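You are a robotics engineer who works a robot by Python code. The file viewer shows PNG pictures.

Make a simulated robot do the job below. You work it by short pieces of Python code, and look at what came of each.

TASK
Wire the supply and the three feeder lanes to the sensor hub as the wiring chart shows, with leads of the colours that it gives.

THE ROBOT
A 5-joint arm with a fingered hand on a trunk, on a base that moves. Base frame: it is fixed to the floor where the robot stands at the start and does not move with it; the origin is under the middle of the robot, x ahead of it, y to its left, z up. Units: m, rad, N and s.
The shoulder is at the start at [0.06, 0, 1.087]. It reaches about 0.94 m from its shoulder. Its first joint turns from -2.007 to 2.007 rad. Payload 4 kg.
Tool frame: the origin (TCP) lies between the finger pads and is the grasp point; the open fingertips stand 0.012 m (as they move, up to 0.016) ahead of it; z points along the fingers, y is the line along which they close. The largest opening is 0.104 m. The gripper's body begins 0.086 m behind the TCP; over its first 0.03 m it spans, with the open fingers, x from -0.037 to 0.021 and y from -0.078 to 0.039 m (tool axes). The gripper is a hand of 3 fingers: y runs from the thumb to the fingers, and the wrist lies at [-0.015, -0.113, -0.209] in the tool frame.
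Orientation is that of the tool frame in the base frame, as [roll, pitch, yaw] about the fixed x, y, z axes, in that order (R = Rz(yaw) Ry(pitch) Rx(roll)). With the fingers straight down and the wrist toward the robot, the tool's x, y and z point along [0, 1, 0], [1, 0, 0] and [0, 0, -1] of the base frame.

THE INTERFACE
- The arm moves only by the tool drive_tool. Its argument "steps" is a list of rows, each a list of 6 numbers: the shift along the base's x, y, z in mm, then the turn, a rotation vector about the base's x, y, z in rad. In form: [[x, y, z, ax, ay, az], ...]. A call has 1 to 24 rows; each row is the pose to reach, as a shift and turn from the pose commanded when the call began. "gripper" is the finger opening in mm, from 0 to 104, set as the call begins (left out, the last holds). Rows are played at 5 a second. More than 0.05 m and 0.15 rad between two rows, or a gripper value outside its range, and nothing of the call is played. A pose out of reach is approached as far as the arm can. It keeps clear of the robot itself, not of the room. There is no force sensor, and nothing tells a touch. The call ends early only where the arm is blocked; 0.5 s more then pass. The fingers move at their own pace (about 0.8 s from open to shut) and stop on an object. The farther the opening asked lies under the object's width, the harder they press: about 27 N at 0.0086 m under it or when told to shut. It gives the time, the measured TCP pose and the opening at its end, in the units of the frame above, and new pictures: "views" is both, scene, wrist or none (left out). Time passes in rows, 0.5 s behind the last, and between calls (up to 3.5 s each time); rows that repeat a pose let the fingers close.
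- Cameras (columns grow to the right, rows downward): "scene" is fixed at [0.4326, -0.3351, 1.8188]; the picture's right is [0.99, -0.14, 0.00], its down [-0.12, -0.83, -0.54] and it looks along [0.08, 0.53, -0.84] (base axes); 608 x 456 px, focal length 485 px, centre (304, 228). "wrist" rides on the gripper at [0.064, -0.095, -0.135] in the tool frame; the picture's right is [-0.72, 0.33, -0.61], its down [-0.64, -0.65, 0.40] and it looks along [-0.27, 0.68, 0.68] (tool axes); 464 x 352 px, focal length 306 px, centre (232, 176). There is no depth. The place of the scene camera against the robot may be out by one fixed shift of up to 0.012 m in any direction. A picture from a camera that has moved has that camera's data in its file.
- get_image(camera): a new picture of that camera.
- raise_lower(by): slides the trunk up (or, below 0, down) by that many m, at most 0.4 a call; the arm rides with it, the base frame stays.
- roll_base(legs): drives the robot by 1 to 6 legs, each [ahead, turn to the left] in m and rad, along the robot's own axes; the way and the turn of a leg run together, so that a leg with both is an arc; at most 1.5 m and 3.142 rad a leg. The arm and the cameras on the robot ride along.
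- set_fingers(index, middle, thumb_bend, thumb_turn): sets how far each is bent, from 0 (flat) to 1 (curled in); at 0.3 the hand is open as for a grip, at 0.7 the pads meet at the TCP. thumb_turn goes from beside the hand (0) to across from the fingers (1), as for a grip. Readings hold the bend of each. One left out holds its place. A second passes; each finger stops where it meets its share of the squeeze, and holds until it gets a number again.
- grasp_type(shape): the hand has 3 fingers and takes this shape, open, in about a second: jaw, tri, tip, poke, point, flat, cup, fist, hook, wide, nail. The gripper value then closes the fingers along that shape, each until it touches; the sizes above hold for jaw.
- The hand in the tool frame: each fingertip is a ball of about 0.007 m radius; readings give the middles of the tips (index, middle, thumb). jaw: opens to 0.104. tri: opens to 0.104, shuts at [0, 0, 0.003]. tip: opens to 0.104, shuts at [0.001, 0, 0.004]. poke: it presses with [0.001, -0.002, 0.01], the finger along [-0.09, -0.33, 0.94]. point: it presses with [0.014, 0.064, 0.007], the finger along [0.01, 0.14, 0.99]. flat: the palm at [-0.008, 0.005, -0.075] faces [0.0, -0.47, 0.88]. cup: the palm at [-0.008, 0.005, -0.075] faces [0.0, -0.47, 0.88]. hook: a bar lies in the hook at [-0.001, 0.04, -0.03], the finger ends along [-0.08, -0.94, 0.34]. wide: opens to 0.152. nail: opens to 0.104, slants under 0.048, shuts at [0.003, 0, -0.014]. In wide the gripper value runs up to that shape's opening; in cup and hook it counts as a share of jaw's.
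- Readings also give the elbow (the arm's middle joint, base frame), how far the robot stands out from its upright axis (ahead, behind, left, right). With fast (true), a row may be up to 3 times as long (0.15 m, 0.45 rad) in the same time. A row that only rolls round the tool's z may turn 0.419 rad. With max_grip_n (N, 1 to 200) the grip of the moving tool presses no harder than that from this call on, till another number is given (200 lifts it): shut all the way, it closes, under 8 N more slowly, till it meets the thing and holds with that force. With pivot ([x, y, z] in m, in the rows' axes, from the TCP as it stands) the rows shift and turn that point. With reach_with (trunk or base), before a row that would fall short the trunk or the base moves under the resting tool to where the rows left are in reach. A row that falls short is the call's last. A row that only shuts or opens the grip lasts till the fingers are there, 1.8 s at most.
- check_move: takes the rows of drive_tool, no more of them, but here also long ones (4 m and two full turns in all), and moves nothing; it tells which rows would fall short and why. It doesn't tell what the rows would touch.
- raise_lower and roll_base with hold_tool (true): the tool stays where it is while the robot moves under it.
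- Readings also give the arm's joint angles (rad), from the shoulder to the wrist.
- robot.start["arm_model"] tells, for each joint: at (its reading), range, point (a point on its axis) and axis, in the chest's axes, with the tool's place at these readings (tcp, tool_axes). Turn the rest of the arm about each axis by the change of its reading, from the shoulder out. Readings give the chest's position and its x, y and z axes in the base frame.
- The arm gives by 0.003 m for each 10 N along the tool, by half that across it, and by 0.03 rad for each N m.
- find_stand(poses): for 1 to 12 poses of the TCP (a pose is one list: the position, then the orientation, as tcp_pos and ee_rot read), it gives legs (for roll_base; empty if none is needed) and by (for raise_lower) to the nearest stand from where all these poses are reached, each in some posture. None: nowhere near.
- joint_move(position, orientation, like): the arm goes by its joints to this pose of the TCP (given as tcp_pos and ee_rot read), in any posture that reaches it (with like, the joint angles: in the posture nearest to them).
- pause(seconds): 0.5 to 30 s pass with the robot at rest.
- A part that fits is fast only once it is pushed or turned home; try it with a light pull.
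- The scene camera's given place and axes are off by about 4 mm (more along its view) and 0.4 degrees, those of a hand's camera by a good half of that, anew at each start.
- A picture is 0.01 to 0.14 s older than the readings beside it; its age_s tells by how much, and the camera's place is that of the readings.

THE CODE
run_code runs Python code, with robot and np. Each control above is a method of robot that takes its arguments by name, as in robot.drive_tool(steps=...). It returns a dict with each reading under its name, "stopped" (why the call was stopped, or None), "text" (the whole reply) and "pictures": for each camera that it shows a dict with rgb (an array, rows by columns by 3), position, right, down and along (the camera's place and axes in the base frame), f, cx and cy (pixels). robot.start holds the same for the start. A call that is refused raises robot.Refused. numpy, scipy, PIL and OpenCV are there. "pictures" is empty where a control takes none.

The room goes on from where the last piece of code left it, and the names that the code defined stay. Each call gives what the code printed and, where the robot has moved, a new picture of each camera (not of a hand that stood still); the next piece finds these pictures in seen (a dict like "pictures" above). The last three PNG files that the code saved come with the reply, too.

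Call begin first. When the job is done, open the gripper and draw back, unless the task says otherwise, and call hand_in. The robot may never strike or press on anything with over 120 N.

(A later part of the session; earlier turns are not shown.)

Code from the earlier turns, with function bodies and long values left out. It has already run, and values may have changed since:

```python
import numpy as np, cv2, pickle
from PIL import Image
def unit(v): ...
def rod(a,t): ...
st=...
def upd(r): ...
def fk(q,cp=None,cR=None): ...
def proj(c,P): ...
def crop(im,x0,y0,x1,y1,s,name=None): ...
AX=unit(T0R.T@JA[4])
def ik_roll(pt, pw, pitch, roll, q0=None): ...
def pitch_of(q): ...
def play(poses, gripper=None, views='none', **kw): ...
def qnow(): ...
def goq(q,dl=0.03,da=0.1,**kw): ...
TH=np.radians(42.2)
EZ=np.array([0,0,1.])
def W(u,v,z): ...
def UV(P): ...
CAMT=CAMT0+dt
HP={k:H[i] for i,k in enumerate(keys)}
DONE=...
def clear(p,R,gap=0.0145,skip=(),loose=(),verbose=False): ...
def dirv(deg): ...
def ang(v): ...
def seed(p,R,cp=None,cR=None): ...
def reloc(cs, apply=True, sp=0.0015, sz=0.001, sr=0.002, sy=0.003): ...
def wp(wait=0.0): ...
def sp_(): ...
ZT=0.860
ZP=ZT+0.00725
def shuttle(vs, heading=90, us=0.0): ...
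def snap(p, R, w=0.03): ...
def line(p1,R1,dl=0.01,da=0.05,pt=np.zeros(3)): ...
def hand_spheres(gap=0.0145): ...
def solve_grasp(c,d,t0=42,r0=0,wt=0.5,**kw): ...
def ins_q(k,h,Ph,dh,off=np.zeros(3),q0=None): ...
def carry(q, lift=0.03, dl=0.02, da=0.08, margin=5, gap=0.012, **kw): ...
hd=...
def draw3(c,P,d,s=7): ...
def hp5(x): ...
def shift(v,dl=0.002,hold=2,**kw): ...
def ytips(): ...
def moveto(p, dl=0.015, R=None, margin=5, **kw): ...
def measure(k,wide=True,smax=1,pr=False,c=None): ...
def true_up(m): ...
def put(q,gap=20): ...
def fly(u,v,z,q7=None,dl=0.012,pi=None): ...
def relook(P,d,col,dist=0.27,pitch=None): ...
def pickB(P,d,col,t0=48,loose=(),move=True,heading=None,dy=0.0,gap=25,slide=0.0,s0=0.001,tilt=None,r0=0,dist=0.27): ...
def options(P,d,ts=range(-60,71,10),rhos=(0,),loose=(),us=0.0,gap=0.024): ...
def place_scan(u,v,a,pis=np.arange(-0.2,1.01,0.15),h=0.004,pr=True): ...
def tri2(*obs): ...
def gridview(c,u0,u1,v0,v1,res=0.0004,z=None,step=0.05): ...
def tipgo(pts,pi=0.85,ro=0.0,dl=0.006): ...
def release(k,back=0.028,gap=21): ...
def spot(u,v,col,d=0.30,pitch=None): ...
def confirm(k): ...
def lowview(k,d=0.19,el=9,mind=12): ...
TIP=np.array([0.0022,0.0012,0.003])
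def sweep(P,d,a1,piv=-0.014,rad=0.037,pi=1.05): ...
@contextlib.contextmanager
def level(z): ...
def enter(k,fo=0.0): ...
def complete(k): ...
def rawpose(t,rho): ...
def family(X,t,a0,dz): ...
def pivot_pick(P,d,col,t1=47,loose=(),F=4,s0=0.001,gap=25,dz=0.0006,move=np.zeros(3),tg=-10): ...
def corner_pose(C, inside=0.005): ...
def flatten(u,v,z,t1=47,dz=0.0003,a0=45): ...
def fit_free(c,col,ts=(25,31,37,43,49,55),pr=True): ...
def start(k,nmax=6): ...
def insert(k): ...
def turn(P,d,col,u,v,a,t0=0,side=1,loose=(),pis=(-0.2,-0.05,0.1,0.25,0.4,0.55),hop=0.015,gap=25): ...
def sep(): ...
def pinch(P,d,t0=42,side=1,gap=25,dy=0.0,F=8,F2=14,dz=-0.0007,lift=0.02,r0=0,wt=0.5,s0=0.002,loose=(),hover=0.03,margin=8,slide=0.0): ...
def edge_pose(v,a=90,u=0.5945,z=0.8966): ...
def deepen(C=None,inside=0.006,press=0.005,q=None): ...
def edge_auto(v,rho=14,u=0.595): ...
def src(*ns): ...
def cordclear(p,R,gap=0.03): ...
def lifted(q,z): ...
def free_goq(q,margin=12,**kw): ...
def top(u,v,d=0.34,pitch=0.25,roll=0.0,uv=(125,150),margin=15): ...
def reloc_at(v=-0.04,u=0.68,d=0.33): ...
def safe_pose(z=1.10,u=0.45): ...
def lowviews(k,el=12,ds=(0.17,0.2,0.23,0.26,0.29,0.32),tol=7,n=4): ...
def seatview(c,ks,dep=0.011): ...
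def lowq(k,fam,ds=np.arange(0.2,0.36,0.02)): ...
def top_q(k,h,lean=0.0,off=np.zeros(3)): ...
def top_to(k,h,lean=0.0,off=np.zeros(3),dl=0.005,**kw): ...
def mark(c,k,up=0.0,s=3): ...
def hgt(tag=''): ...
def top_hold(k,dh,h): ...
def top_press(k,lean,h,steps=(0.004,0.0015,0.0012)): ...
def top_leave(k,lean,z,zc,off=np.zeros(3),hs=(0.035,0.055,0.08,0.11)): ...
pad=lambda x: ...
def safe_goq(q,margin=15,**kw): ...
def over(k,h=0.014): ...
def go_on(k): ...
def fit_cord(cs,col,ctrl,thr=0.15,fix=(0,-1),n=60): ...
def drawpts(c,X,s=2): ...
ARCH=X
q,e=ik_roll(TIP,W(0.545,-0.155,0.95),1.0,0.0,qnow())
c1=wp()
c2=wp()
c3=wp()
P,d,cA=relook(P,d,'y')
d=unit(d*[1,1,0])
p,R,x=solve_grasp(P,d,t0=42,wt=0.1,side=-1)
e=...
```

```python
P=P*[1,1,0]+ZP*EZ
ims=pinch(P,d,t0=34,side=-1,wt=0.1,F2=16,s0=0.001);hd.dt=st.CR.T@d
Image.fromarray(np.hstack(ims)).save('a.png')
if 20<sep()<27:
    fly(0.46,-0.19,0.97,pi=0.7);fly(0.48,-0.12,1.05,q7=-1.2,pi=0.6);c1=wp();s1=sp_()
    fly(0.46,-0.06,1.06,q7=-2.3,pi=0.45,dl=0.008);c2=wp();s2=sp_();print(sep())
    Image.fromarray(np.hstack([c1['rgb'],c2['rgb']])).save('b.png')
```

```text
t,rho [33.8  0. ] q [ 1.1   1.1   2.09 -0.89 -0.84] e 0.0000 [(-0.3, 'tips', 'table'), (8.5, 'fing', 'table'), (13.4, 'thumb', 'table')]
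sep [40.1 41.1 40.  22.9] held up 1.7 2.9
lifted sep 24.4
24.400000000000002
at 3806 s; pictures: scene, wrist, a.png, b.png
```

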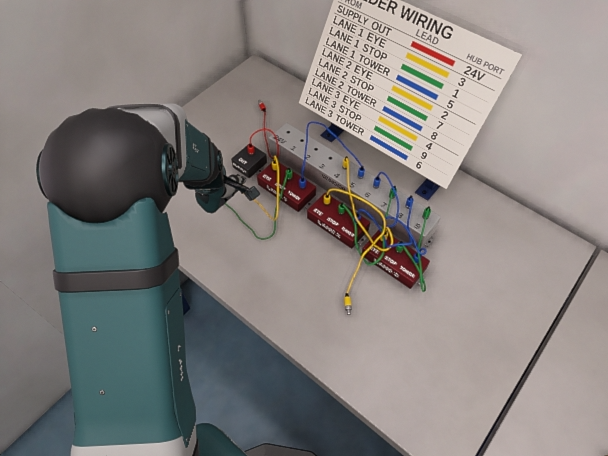

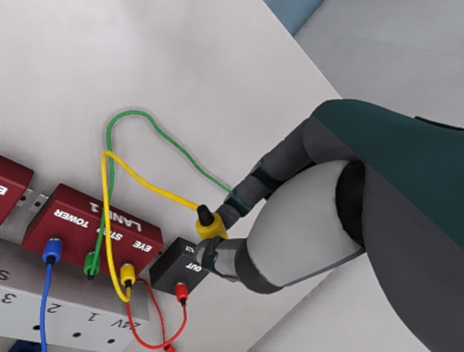

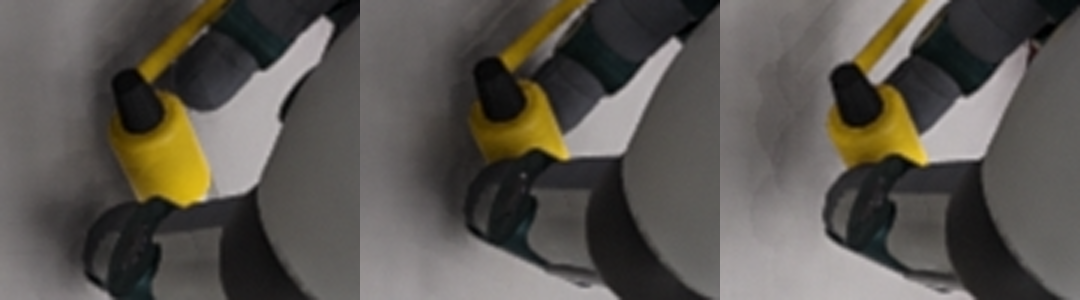

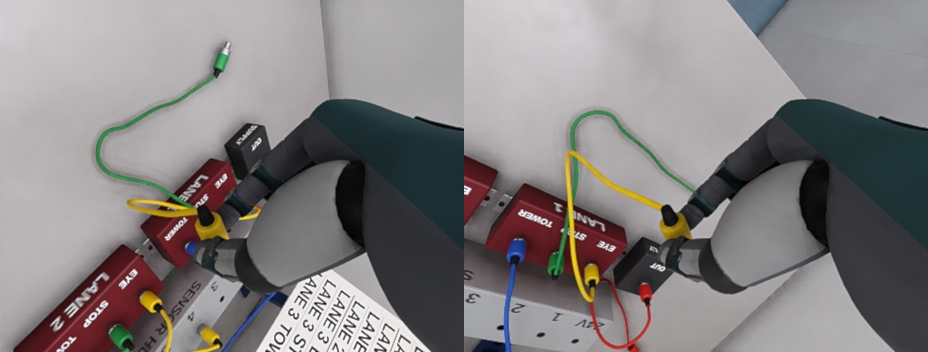

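```python
qP=place_scan(0.395,0.0,62,pis=(0.0,0.1,0.2),h=0.0015);print(np.round(qP,2))
fly(0.41,-0.03,0.97,q7=qP[4],pi=0.3);fly(0.39,-0.005,0.92,q7=qP[4],pi=pitch_of(qP));c1=wp()
put(qP,gap=25);hd.dt=None
P,d=spot(0.395,0.0,'y',0.28);Image.fromarray(gridview(hd.ct,0.30,0.62,-0.2,0.2,res=0.0005)).save('a.png')
```

```text
pi 0.00 q7 -2.25 ang 68 tilt 26 centre up 12.1 plug gap 3.0 [(1.5, 'tips', 'table'), (5.8, 'fing', 'table')]
pi 0.10 q7 -2.25 ang 68 tilt 21 centre up 12.9 plug gap 6.4 [(1.5, 'tips', 'table'), (4.7, 'fing', 'table')]
pi 0.20 q7 -2.25 ang 67 tilt 15 centre up 13.5 plug gap 8.8 [(1.5, 'tips', 'table'), (3.5, 'fing', 'table')]
[ 0.68  1.19  1.32  0.64 -2.25]
0 y U 0.4023 V -0.0095 ang 82.4 err 0.13
at 3821 s; pictures: scene, wrist, a.png
```

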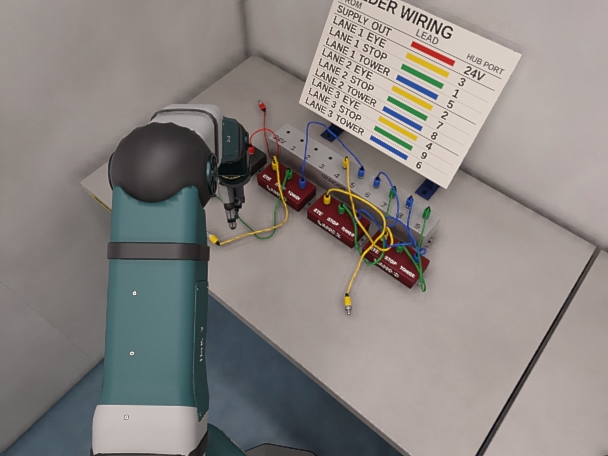

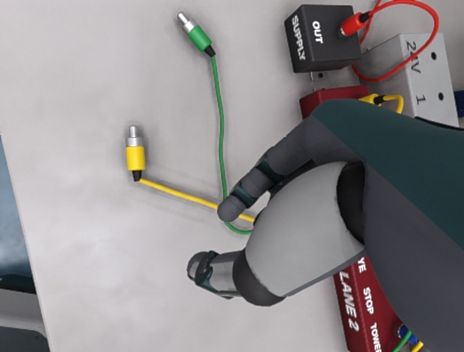

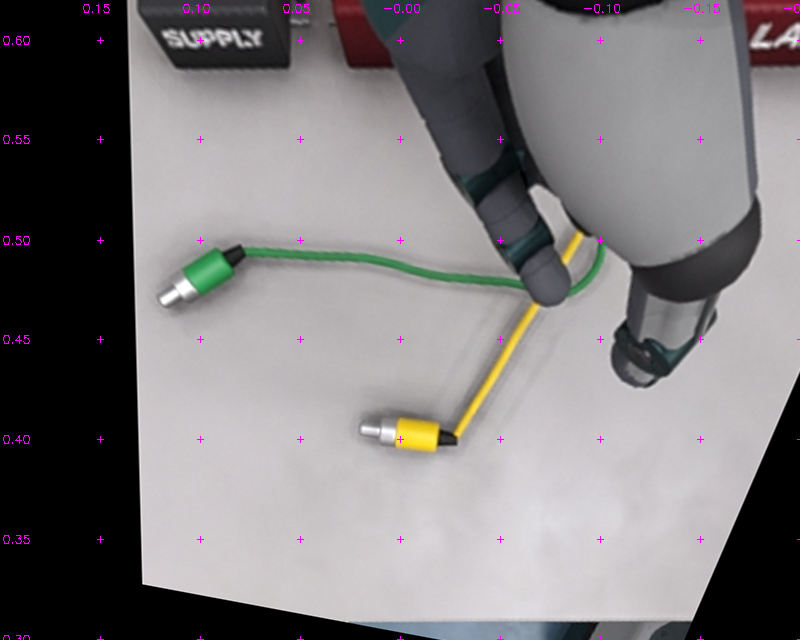

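```python
hd.rv=-0.02
pickB(P,d,'y',t0=48,s0=0.0005)
```

```text
r 37 stand -0.362
shoulder [ 0.002  -0.3594  1.2857] heading 90.4
reloc holes [['H0', 'H1', 'H2', 'H3']] shift UV [ 1.2959  0.1543 -0.6092] rot [-0.1757 -0.0848 -1.6479] cost 2.5
relook U 0.4056 V -0.0081 ang 83.7 tilt -8.8 err 0.13
two views [ 0.  -0.4 -0.5] ang 83.6 tilt -2.9 err 0.14
t,rho [45.6  0.6] q [ 0.93  1.24  1.99 -1.07  1.03] e 0.0000 [(-0.4, 'tips', 'table'), (9.2, 'fing', 'table'), (11.3, 'thumb', 'table')]
sep [40.5 40.5 32.8 24.6] held up 1.3 1.1
lifted sep 24.9
in hand [47.3 -1.9  0.2 -2.3  0.1] sc 25 prior t 45.6 y -0.2
at 3845 s; pictures: scene, wrist, a.png
```

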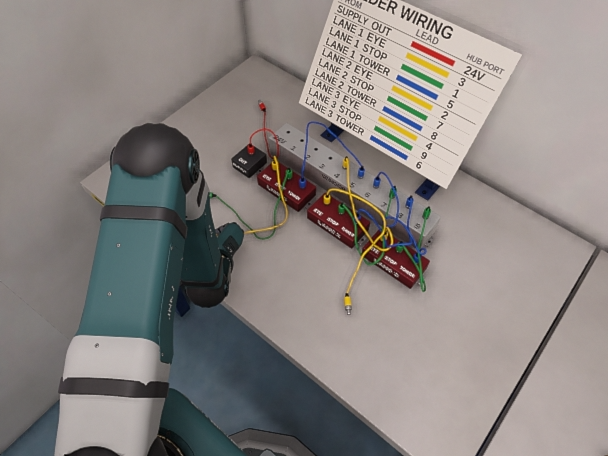

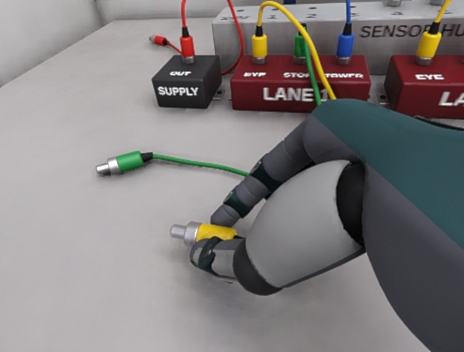

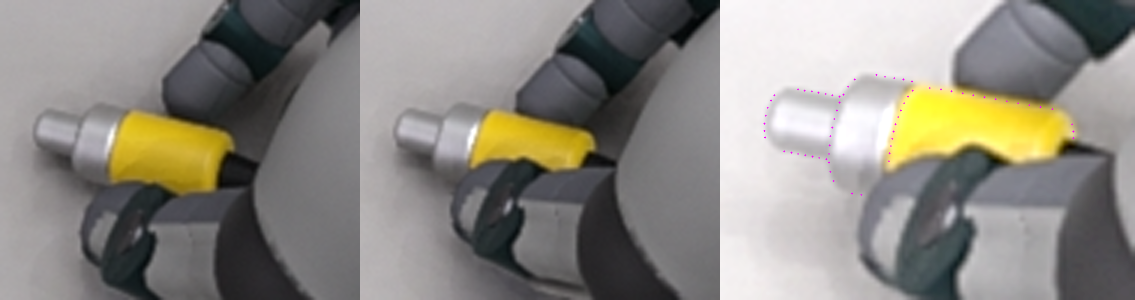

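```python
code='''
def sight(k,vs,cords,t=47,h=90):
    cp,cR=st.cp.copy(),st.cR.copy()
    try:
        st.cR=rod(EZ,np.radians(h)-(st.base[2]-TH))@cR;st.cp=W(0.06*np.cos(np.radians(h)),vs,cp[2])-st.cR@np.array([0.06,0,0])
        Ph,dh=hp5(np.array([t,0,1,0,0.3]));q=ins_q(k,0.0,Ph,dh);p,R=fk(q);C=p+R@CAMT;o=[]
        for nm,X in cords.items():
            ds=[]
            for z in (0.0,0.015,0.03):
                T=HP[k]+z*EZ;v=T-C;L=np.linalg.norm(v);s=np.clip((X-C)@v/L**2,0.05,1);ds.append((np.linalg.norm(X-C-s[:,None]*v,axis=1)/s).min())
            pen=min((np.linalg.norm((p+S[:,:3]@R.T)[:,None]-X[None],axis=2)-S[:,3:4]).min() for S in hand_spheres(0.015).values())
            o.append('%s sight %.0f hand %.0f'%(nm,min(ds)*1e3,pen*1e3))
        print(k,'vs %.2f r %.0f cam'%(vs,ang(R@AX)),np.round(UV(C),3),o,clear(p,R,0.021)[:2])
    except AssertionError: print(k,vs,'no reach')
    finally: st.cp,st.cR=cp,cR
def post(k,z1=0.06): return np.array([HP[k]+z*EZ for z in np.linspace(0.03,z1,8)])
'''
open('lib73.py','w').write(code);exec(code)
for k in ('H3','H2','H1'):
    for vs in (-0.36,-0.25,-0.15,-0.05,0.05): sight(k,vs,dict(arch=ARCH,E=post('1E',0.07),S=post('S',0.08)))
```

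```text
H3 vs -0.36 r 22 cam [ 0.563 -0.115  1.011] ['arch sight 31 hand -3', 'E sight 185 hand 63', 'S sight 286 hand 122'] [(14.6, 'tips', 'plugH4'), (20.6, 'tips', 'HUB')]
H3 vs -0.25 r 14 cam [ 0.561 -0.092  1.011] ['arch sight 29 hand -3', 'E sight 190 hand 65', 'S sight 333 hand 120'] [(16.5, 'tips', 'plugH4'), (20.6, 'tips', 'HUB')]
H3 vs -0.15 r 6 cam [ 0.563 -0.07   1.011] ['arch sight 9 hand -2', 'E sight 192 hand 66', 'S sight 390 hand 119'] [(18.6, 'tips', 'plugH4'), (20.6, 'tips', 'HUB')]
H3 vs -0.05 r -2 cam [ 0.567 -0.047  1.011] ['arch sight 2 hand -0', 'E sight 189 hand 67', 'S sight 466 hand 120'] [(20.6, 'tips', 'HUB'), (21.0, 'tips', 'plugH4')]
H3 vs 0.05 r -9 cam [ 0.575 -0.026  1.011] ['arch sight 3 hand 1', 'E sight 173 hand 65', 'S sight 568 hand 114'] [(19.6, 'mid', 'chart'), (20.6, 'tips', 'HUB')]
H2 vs -0.36 r 25 cam [ 0.564 -0.079  1.011] ['arch sight 9 hand -2', 'E sight 127 hand 48', 'S sight 224 hand 84'] [(20.6, 'tips', 'HUB'), (27.8, 'fing', 'HUB')]
H2 vs -0.25 r 17 cam [ 0.562 -0.057  1.011] ['arch sight 17 hand -5', 'E sight 117 hand 50', 'S sight 245 hand 83'] [(20.6, 'tips', 'HUB'), (27.8, 'fing', 'HUB')]
H2 vs -0.15 r 10 cam [ 0.562 -0.035  1.011] ['arch sight 21 hand -8', 'E sight 101 hand 49', 'S sight 266 hand 84'] [(20.6, 'tips', 'HUB'), (27.8, 'fing', 'HUB')]
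H2 vs -0.05 r 2 cam [ 0.565 -0.012  1.011] ['arch sight 24 hand -7', 'E sight 76 hand 46', 'S sight 286 hand 84'] [(20.6, 'tips', 'HUB'), (26.0, 'mid', 'chart')]
H2 vs 0.05 r -6 cam [0.571 0.01  1.011] ['arch sight 25 hand -2', 'E sight 48 hand 44', 'S sight 304 hand 83'] [(20.6, 'tips', 'HUB'), (21.5, 'mid', 'chart')]
H1 vs -0.36 r 28 cam [ 0.566 -0.042  1.011] ['arch sight 39 hand 11', 'E sight 60 hand 38', 'S sight 170 hand 53'] [(20.4, 'tips', 'HUB'), (27.6, 'fing', 'HUB')]
H1 vs -0.25 r 20 cam [ 0.562 -0.021  1.011] ['arch sight 39 hand 15', 'E sight 37 hand 35', 'S sight 175 hand 54'] [(20.4, 'tips', 'HUB'), (27.6, 'fing', 'HUB')]
H1 vs -0.15 r 13 cam [0.561 0.    1.011] ['arch sight 39 hand 19', 'E sight 17 hand 34', 'S sight 178 hand 55'] [(20.4, 'tips', 'HUB'), (27.6, 'fing', 'HUB')]
H1 vs -0.05 r 6 cam [0.563 0.023 1.011] ['arch sight 39 hand 22', 'E sight 24 hand 34', 'S sight 176 hand 56'] [(20.4, 'tips', 'HUB'), (27.6, 'fing', 'HUB')]
H1 vs 0.05 r -2 cam [0.568 0.045 1.011] ['arch sight 39 hand 26', 'E sight 48 hand 35', 'S sight 165 hand 56'] [(20.4, 'tips', 'HUB'), (23.4, 'mid', 'chart')]
at 3845 s; pictures: none, as the robot has not moved
```

```python
q=ins_q('H3',0.05,hd.P,hd.d);print(np.round(q,2),pitch_of(q));pi=pitch_of(q)
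fly(0.43,-0.02,0.97,pi=1.0);fly(0.52,-0.07,1.06,q7=0.1,pi=1.0);fly(0.62,-0.11,1.07,q7=q[4],pi=pi);c1=wp();s1=sp_()
fly(0.715,-0.10,1.04,q7=q[4],pi=pi);c2=wp();s2=sp_()
Image.fromarray(np.hstack([crop(s1['rgb'],220,80,400,260,3),crop(s2['rgb'],220,80,400,260,3),cv2.resize(c1['rgb'],(712,540))])).save('a.png');print(sep())
```

```text
[ 1.19  1.13  1.25 -0.21 -0.96] 0.9736276704460517
23.5
at 3857 s; pictures: scene, wrist, a.png
```

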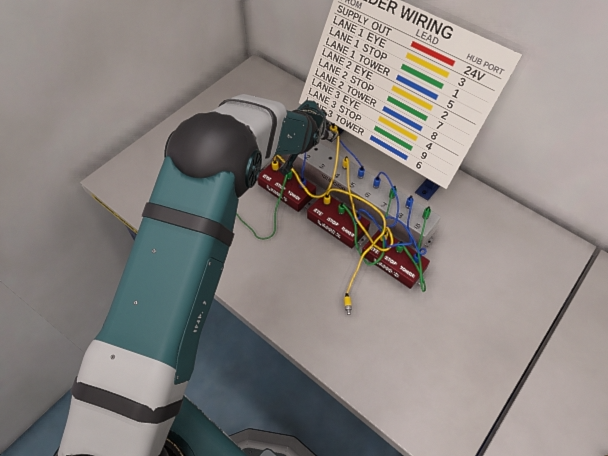

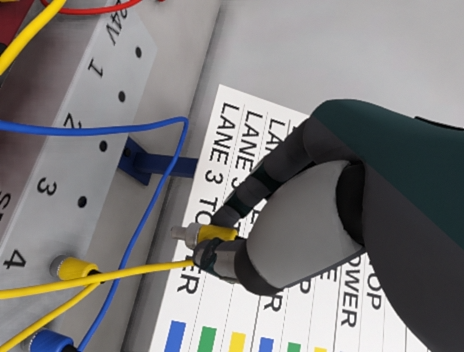

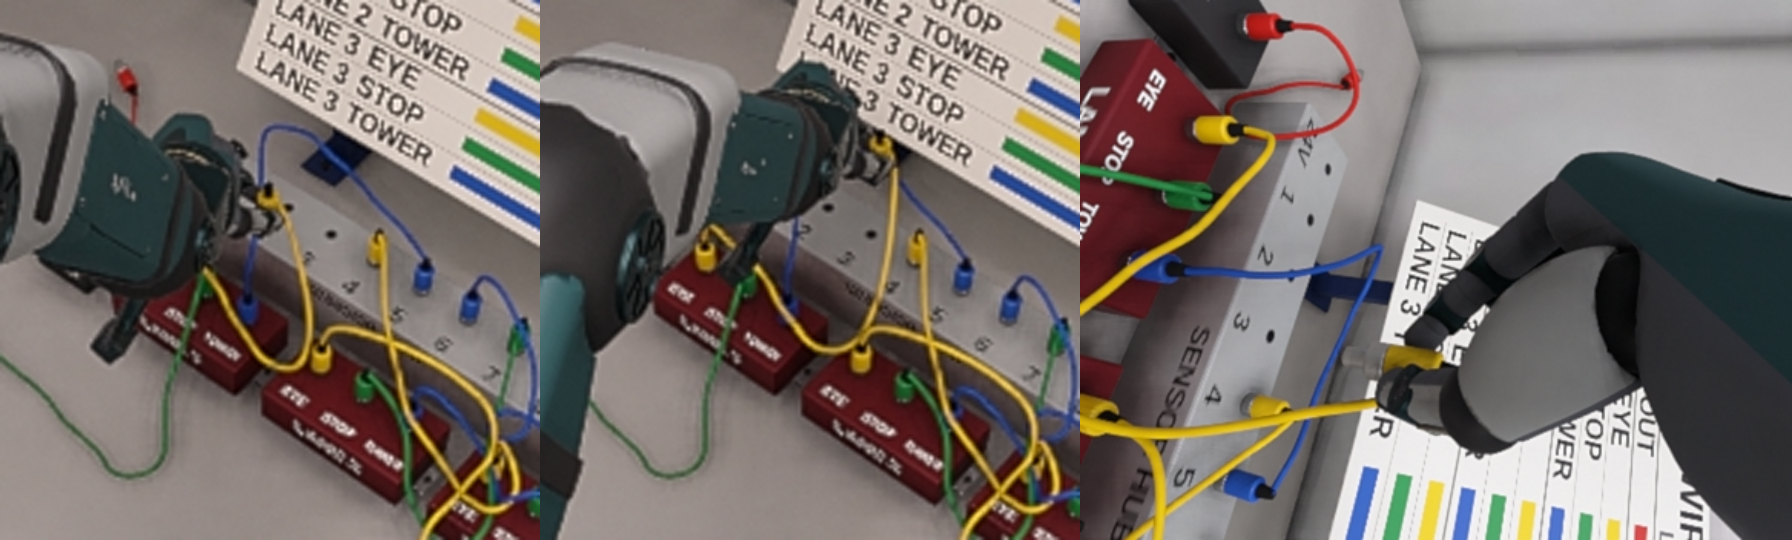

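```python
fly(0.722,-0.097,0.995,q7=q[4],pi=pi,dl=0.008);m=over('H3')
```

```text
holes [('H0', [0.5, 1.5]), ('H1', [1.0, 1.1]), ('H3', [1.8, 0.1])] dUV [-1.4 -0.4 -0.3] rot [1.9 3.4 2.3]
x [47.7 -2.3  0.9 -4.2 -0. ] sc 23 nh 3| fwd -1.5 left -1.3 up 14.39 | lean -0.8 -1.6 | held -0.3
sep 24.2 -0.7000000000000003
at 3860 s; pictures: scene, wrist, a.png
```

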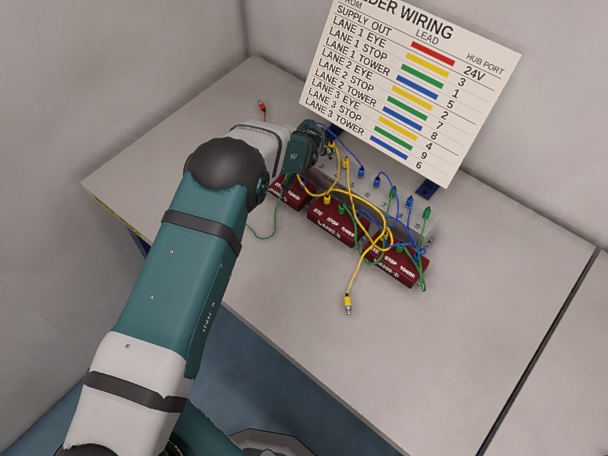

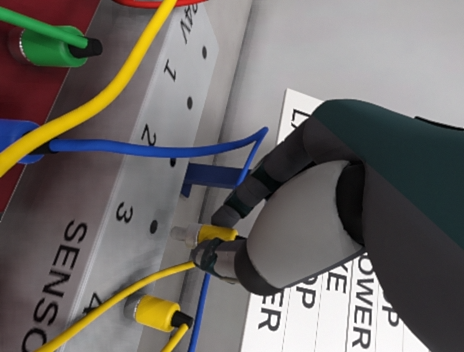

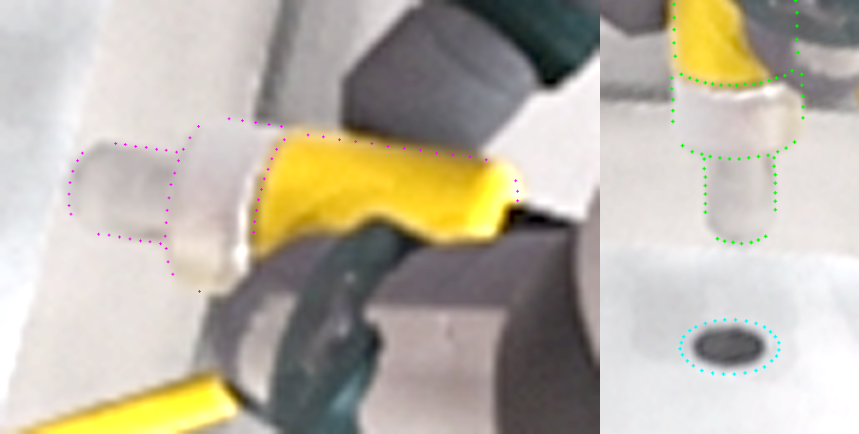

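```python
ok=insert('H3');print(ok,DONE)
```

```text
x [47.5 -2.3  1.  -4.9 -0. ] sc 25 nh 3| fwd -0.7 left -0.7 up 3.31 | lean -0.7 -0.6 | held -0.6
x [47.7 -2.4  1.1 -4.9  0. ] sc 26 nh 3| fwd 0.2 left -0.2 up 2.06 | lean -0.5 -0.6 | held -0.4
x [47.9 -2.6  1.6 -6.3  0.1] sc 23 nh 30| fwd 0.2 left 0.1 up -0.86 | lean -1.2 -1.9 | held -0.6
x [47.8 -2.5  1.7 -4.9  0.1] sc 23 nh 30| fwd 0.9 left -0.1 up -1.26 | lean -0.4 -0.7 | held -0.1
x [47.9 -2.4  1.8 -5.2  0.1] sc 23 nh 29| fwd 0.6 left 0.1 up -1.98 | lean -0.4 -1.0 | held 0.0
true up -1.70 load 0.5 gap 0.0093
x [47.5 -3.6  2.2 -5.2  0.2] sc 21 nh 29| fwd 1.1 left -0.2 up -2.44 | lean -0.8 -0.8 | held 0.5
   true up -1.97 load 0.9 [ 0.0101 -0.0116]
x [47.5 -5.1  2.3 -2.9  0. ] sc 17 nh 29| fwd 3.4 left -0.1 up -2.83 | lean 0.6 1.2 | held 1.4
   true up -1.73 load 1.8 [ 0.0101 -0.0112]
SHALLOW
False {'3T': 'b', 'S': 'r', '3S': 'g', 'H9': 'g', '3E': 'y', '2T': 'b', 'H8': 'b', '2S': 'g', 'H7': 'g', 'H6': 'b', '1T': 'b', 'H5': 'b', 'H4': 'y', '2E': 'y', '1S': 'g', '1E': 'y'}
at 3867 s; pictures: scene, wrist, a.png
```

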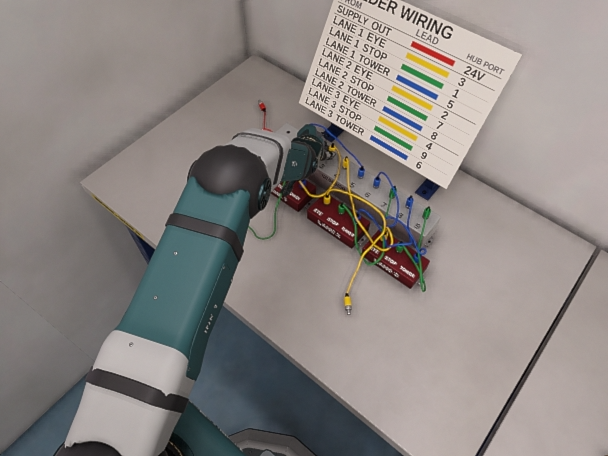

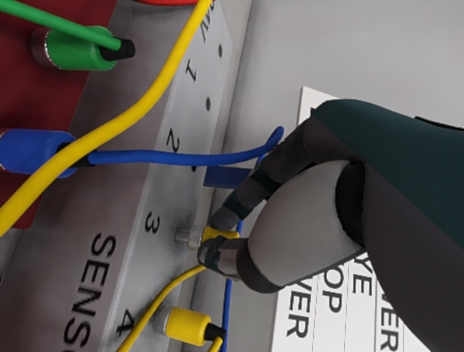

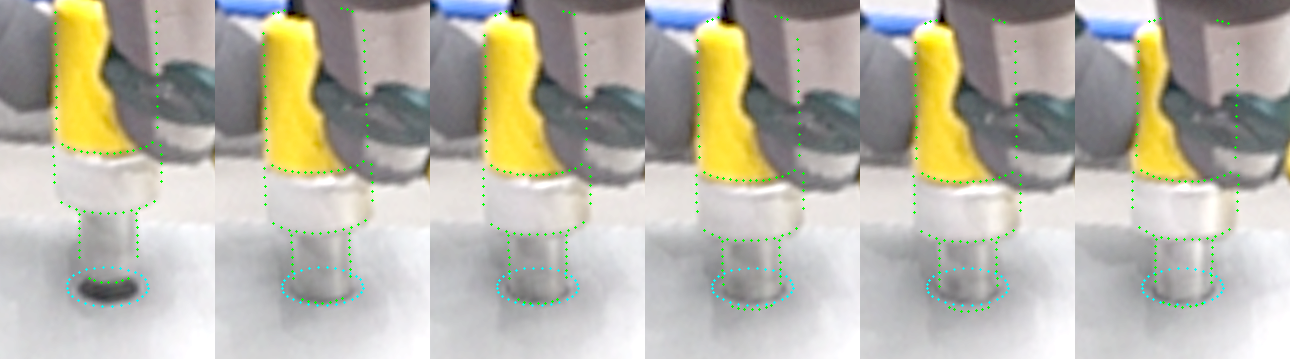

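```python
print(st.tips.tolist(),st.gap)
shift(0.001*EZ,dl=0.001);ps0=list(hd.ps);hd.ps=[3,4,4,8,1.2];m=measure('H3',True,0.021);print(true_up(m),hd.bias[2]-hd.b0,st.tips.tolist(),sep(),ytips())
Image.fromarray(np.hstack([cv2.resize(draw3(m['c'],hd.P,hd.d),(830,600)),crop(m['c']['rgb'],160,190,260,290,6)])).save('a.png')
src('hpose','deepen','corner_pose','ytips')
```

```text
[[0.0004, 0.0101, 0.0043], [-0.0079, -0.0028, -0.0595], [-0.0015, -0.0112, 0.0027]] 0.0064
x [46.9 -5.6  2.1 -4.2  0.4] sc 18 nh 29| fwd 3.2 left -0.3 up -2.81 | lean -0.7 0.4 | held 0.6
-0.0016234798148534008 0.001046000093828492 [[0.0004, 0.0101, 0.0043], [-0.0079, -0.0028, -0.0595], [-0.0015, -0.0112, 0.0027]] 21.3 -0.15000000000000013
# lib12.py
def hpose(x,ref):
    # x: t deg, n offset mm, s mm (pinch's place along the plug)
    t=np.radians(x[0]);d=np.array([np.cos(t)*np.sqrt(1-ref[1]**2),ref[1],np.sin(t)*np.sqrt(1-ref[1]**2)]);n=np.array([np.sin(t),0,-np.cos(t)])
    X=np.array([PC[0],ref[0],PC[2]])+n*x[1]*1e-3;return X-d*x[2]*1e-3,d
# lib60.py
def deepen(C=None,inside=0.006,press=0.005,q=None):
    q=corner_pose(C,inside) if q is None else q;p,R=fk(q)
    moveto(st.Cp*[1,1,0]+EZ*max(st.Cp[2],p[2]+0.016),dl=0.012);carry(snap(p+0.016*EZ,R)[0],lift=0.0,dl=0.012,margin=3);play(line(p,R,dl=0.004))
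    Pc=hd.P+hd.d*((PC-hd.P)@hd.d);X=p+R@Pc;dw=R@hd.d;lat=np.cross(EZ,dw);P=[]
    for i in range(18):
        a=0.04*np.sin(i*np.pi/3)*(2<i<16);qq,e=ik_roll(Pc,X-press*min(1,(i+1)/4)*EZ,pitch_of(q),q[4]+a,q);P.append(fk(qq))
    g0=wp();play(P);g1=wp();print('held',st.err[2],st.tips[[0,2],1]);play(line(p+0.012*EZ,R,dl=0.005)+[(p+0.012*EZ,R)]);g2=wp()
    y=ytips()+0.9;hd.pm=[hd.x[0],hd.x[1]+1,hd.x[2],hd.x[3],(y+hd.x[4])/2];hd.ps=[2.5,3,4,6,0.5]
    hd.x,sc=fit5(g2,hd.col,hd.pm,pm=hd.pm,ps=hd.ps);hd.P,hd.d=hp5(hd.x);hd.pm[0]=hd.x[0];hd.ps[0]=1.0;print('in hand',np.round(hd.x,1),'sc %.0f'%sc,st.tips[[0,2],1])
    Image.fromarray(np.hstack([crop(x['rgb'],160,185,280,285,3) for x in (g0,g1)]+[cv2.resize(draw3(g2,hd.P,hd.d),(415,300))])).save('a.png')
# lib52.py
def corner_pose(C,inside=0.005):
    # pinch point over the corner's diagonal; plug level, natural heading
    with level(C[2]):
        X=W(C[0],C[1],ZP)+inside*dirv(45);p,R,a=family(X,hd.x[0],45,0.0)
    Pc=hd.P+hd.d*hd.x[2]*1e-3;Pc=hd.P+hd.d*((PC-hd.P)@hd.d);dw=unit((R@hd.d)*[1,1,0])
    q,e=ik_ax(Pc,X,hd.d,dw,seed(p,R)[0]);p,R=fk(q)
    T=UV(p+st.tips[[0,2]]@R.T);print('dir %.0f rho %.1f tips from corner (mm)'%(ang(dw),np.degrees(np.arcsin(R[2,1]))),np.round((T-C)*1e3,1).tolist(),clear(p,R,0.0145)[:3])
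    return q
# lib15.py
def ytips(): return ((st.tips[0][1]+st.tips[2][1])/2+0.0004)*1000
at 3868 s; pictures: scene, wrist, a.png
```

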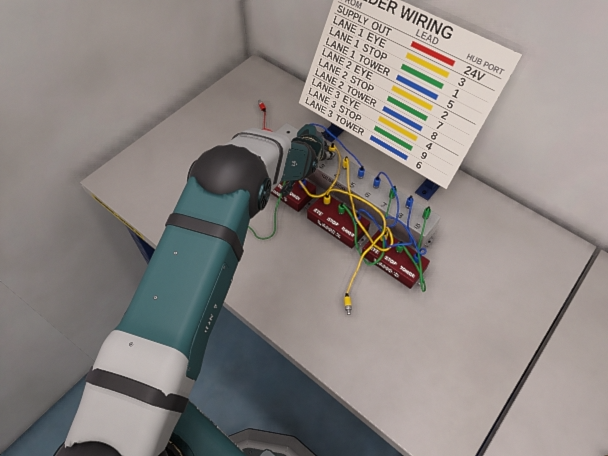

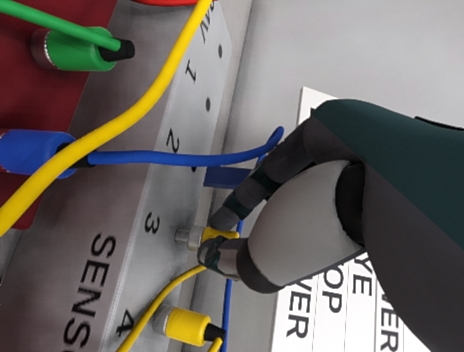

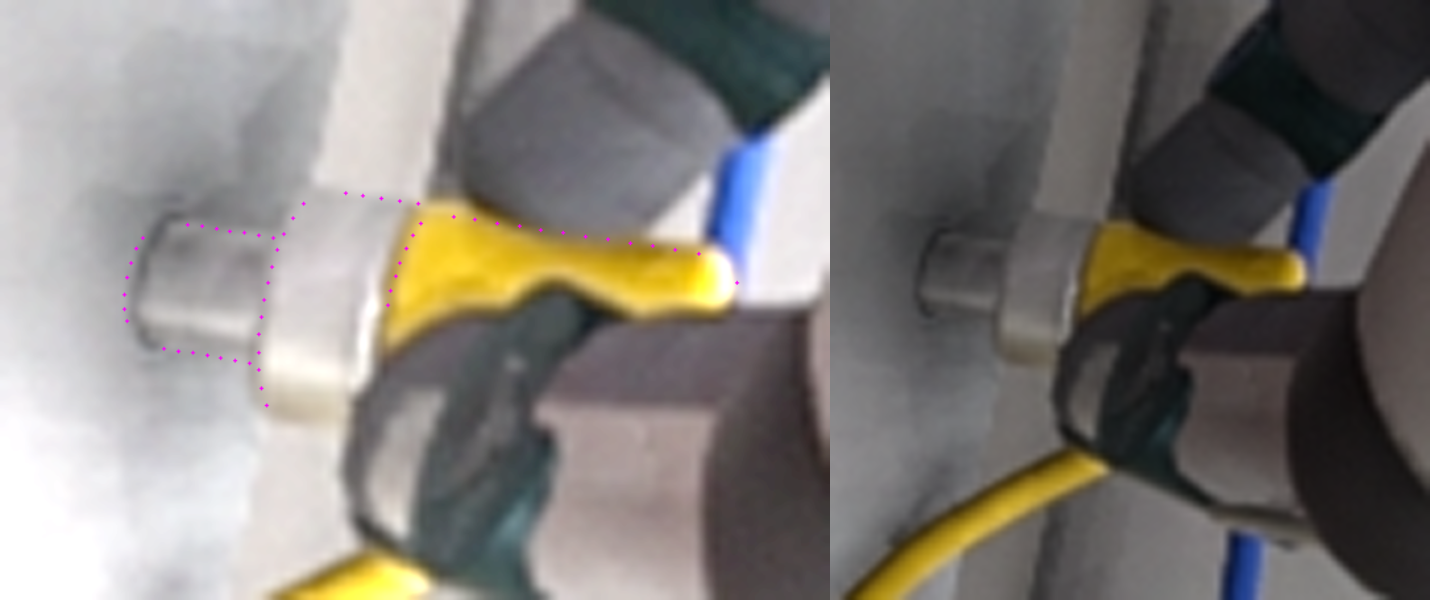

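```python
hd.ps=ps0
shift(0.012*EZ,dl=0.003,hold=0);print(sep());pi=pitch_of(qnow());q7=qnow()[4]
fly(0.715,-0.10,1.03,q7=q7,pi=pi,dl=0.015);print(sep())
if sep()>18:
    fly(0.60,-0.10,1.05,q7=q7,pi=pi,dl=0.02);print(sep())
if sep()>18:
    fly(0.50,-0.06,1.0,q7=0.1,pi=1.0,dl=0.02);print(sep())
if sep()>18:
    fly(0.41,-0.02,0.91,q7=1.03,pi=1.0,dl=0.02);print(sep())
c=wp();Image.fromarray(crop(c['rgb'],160,190,260,290,6)).save('a.png')
```

```text
22.199999999999996
22.199999999999996
20.900000000000002
20.900000000000002
20.900000000000002
at 3879 s; pictures: scene, wrist, a.png
```

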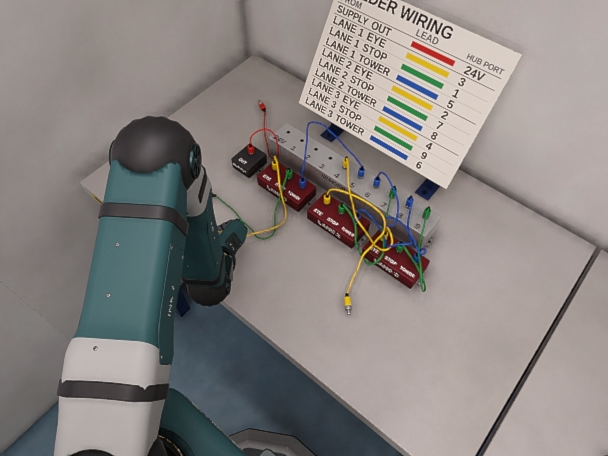

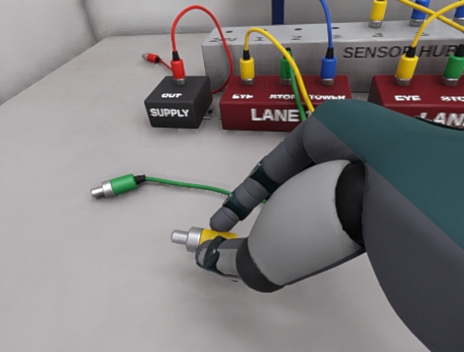

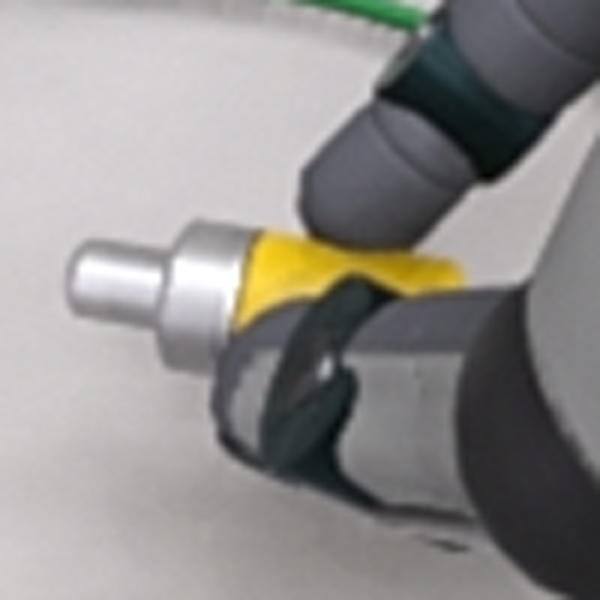

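```python
p,R,a=family(W(0.41,-0.02,ZP),46,45,0.0) if False else (None,None,None)
dw=st.CR@hd.d;print(ang(dw),np.degrees(np.arcsin(dw[2])))
pg,Rg,x=solve_grasp(W(0.405,-0.015,ZP),dirv(ang(dw)),t0=47,wt=0.1,dz=0.004);qg,e=seed(pg,Rg);print(x,e)
play(line(pg+0.012*EZ,Rg,dl=0.008));play(line(pg,Rg,dl=0.003)+[(pg,Rg)]);c0=wp()
play([(st.Cp,st.CR)]*4,gripper=25);c1=wp();moveto(st.Cp+0.07*EZ,dl=0.012,margin=-5)
P,d=spot(0.405,-0.015,'y',0.28);Image.fromarray(gridview(hd.ct,0.30,0.62,-0.2,0.2,res=0.0005)).save('a.png')
```

```text
86.68829644951954 -0.7852627249203961
[38.9444  0.067 ] 3.1190711746387506e-05
0 y U 0.4087 V -0.0143 ang 93.6 err 0.13
at 3888 s; pictures: scene, wrist, a.png
```

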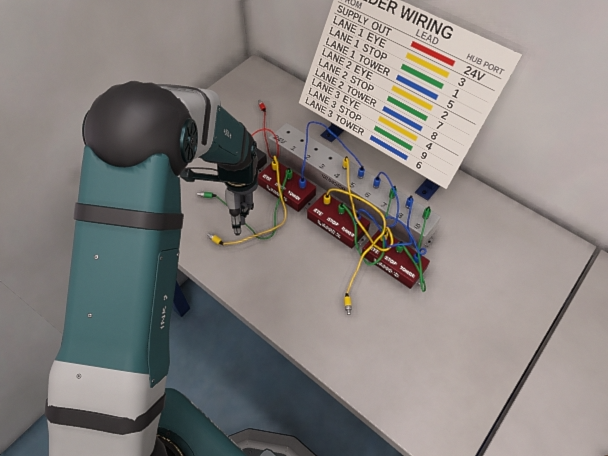

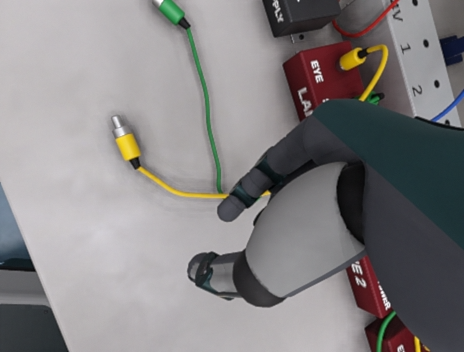

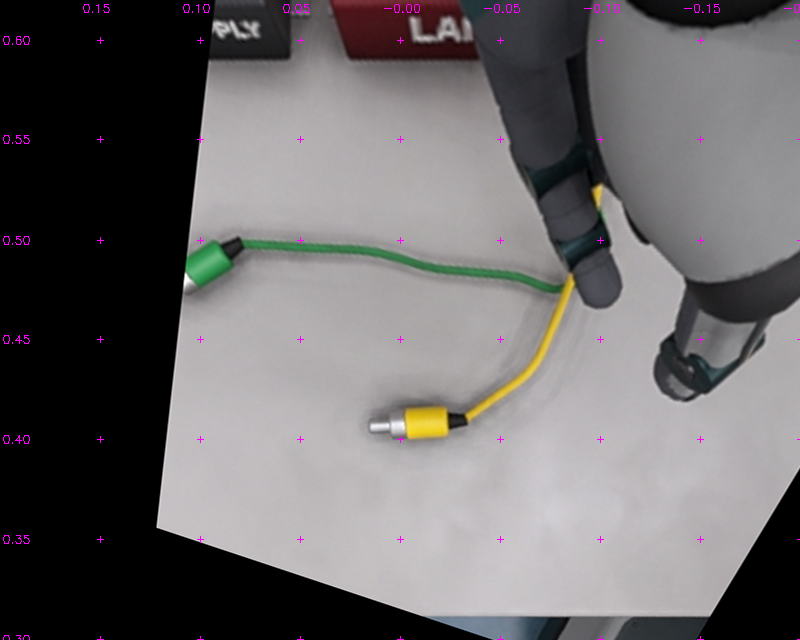

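```python
code='''
def pinch3(P,d,t0=42,gap=25,F=8,F2=14,s0=0.002,lift=0.02,loose=(),wt=0.5,r0=0,dy=0.0,side=1,**kw):
    th=np.degrees(np.arcsin(-d[2]));dh=unit(d*[1,1,0]);X=P+s0*d
    dz=getattr(hd,'dz0',-0.0007) if th<1 else max(-0.0007,X[2]-ZT-0.0078-0.0025)
    ims=pinch(X-s0*dh,dh,t0=t0-th,gap=gap,F=F,F2=F2,s0=s0,lift=lift,loose=loose,dz=dz,wt=wt,r0=r0,dy=dy,side=side,**kw);hd.t+=th;return ims
'''
open('lib74.py','w').write(code);exec(code)
hd.dz0=-0.0017;hd.rv=-0.02
pickB(P,d,'y',t0=48,s0=0.001)
```

```text
r 48 stand -0.530
shoulder [ 0.0031 -0.5332  1.2871] heading 90.2
reloc holes [[]] shift UV [0. 0. 0.] rot [0. 0. 0.] cost 0.0
relook U 0.4054 V -0.0142 ang 95.0 tilt -12.6 err 0.13
two views [ 0.2 -1.2  0.7] ang 94.4 tilt -2.6 err 0.17
t,rho [47.3  0.2] q [ 0.73  1.32  1.59 -0.77  1.06] e 0.0000 [(-1.3, 'tips', 'table'), (7.7, 'fing', 'table'), (10.0, 'thumb', 'table')]
sep [41.2 41.2 40.1 22.6] held up 1.7 2.8
lifted sep 23.5
in hand [48.5 -2.1  0.5 -2.2  0.5] sc 26 prior t 47.3 y 0.4
at 3918 s; pictures: scene, wrist, a.png
```

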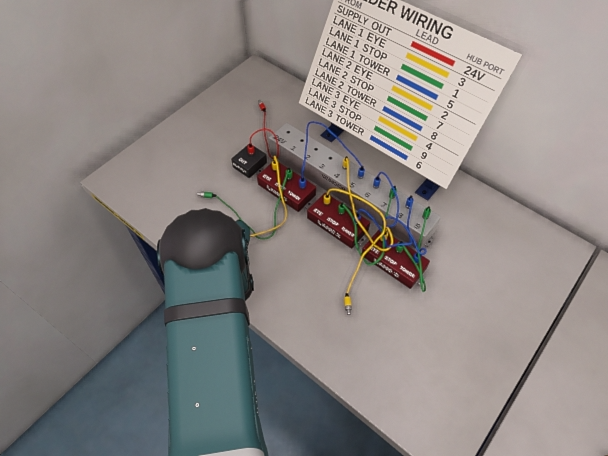

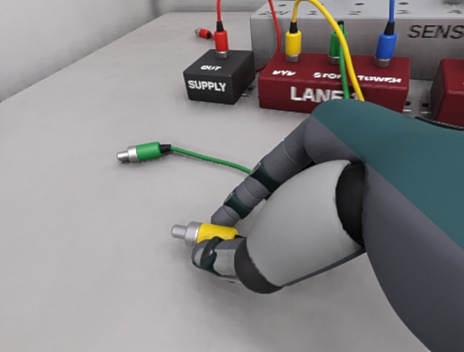

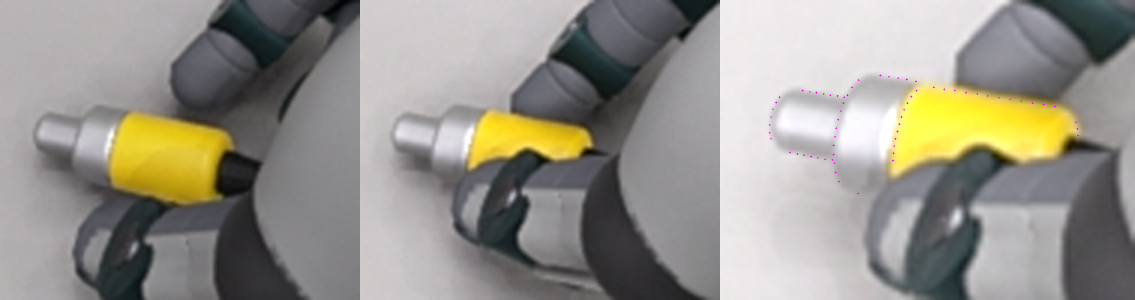

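```python
fly(0.43,-0.04,0.95,pi=1.0);fly(0.48,-0.15,1.0,pi=1.0,dl=0.015)
shuttle(-0.235,90);print(UV(st.Cp),sep())
fly(0.50,-0.08,1.02,pi=1.0,dl=0.015);c=wp(0.5);reloc([c])
qc=corner_pose(np.array([0.591,-0.106,0.8966]),0.006);print(np.round(qc,2))
Image.fromarray(cv2.resize(c['rgb'],None,fx=2,fy=2)).save('a.png')
```

```text
shoulder [ 0.0008 -0.2338  1.2853] heading 90.2
[0.4785 0.1494 1.0002] 23.8
reloc holes [['H0', 'H1', 'H2', 'H3']] shift UV [ 0.3291  0.8321 -0.3675] rot [ 2.0067  2.3363 -2.8524] cost 3.4
dir 56 rho -0.2 tips from corner (mm) [[13.0, -1.2, 9.7], [-6.5, 12.4, 9.4]] [(2.7, 'tips', 'L1'), (13.1, 'fing', 'L2'), (14.5, 'mid', 'L2')]
[ 1.42  1.17  1.85 -0.89  1.08]
at 3928 s; pictures: scene, wrist, a.png
```

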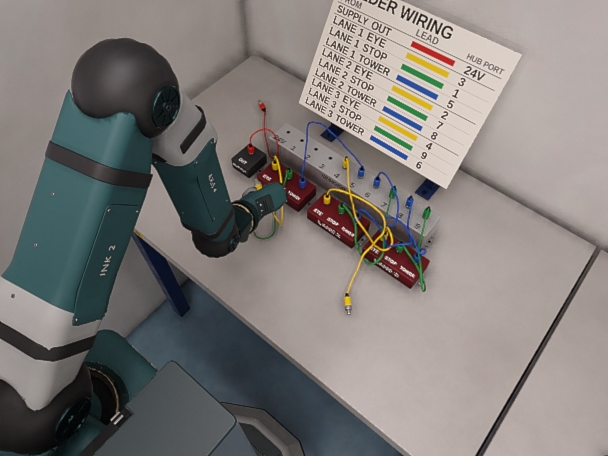

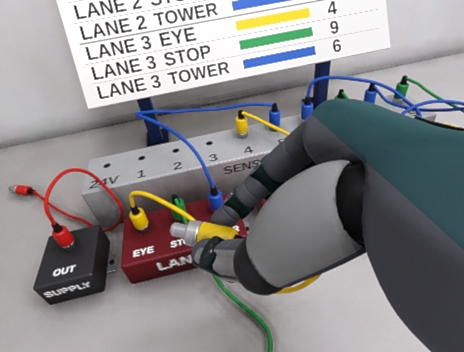

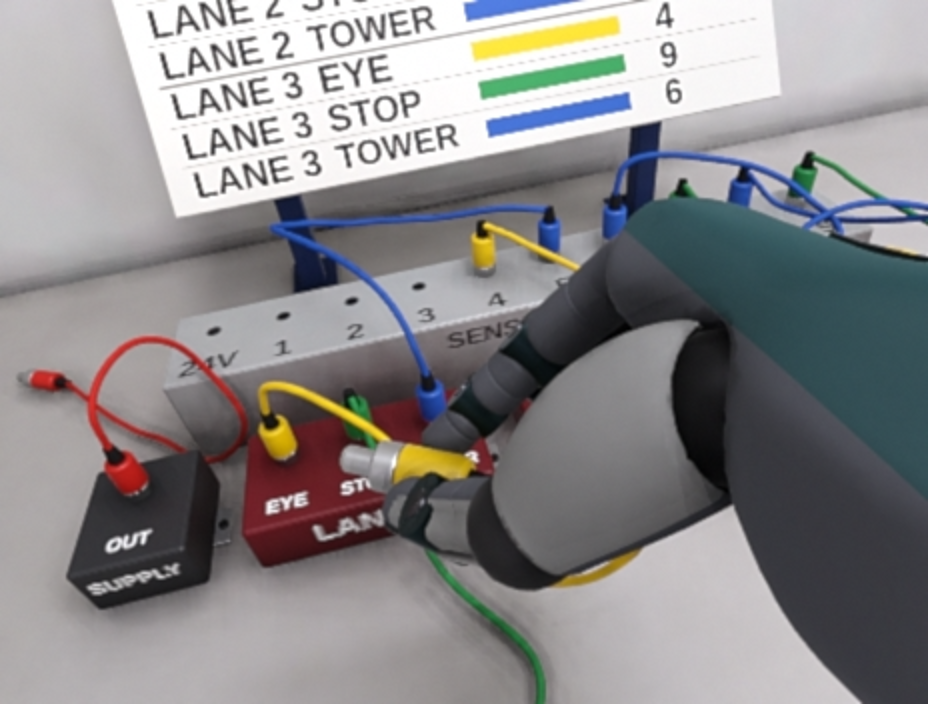

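```python
qc=corner_pose(np.array([0.5915,-0.1075,0.8966]),0.006);p,R=fk(qc)
fly(0.54,-0.13,0.97,q7=qc[4],pi=pitch_of(qc));carry(snap(p+0.02*EZ,R)[0],lift=0.0,dl=0.012,margin=3);play(line(p+0.003*EZ,R,dl=0.004)+[(p+0.003*EZ,R)]);c=wp(0.5)
im=cv2.resize(c['rgb'],None,fx=3,fy=3,interpolation=cv2.INTER_CUBIC)
for a,b in (((0.591,-0.106),(0.591,-0.05)),((0.591,-0.106),(0.65,-0.106))):
    for s in np.linspace(0,1,25):
        u=proj(c,W(a[0]+(b[0]-a[0])*s,a[1]+(b[1]-a[1])*s,0.8966))*3;cv2.circle(im,(int(u[0]),int(u[1])),1,(255,0,255),-1)
Image.fromarray(im[300:1056,200:1100]).save('a.png')
```

```text
dir 56 rho -0.2 tips from corner (mm) [[12.9, -1.3, 9.7], [-6.5, 12.5, 9.4]] [(3.3, 'tips', 'L1'), (12.4, 'fing', 'L2'), (14.5, 'mid', 'L2')]
at 3934 s; pictures: scene, wrist, a.png
```

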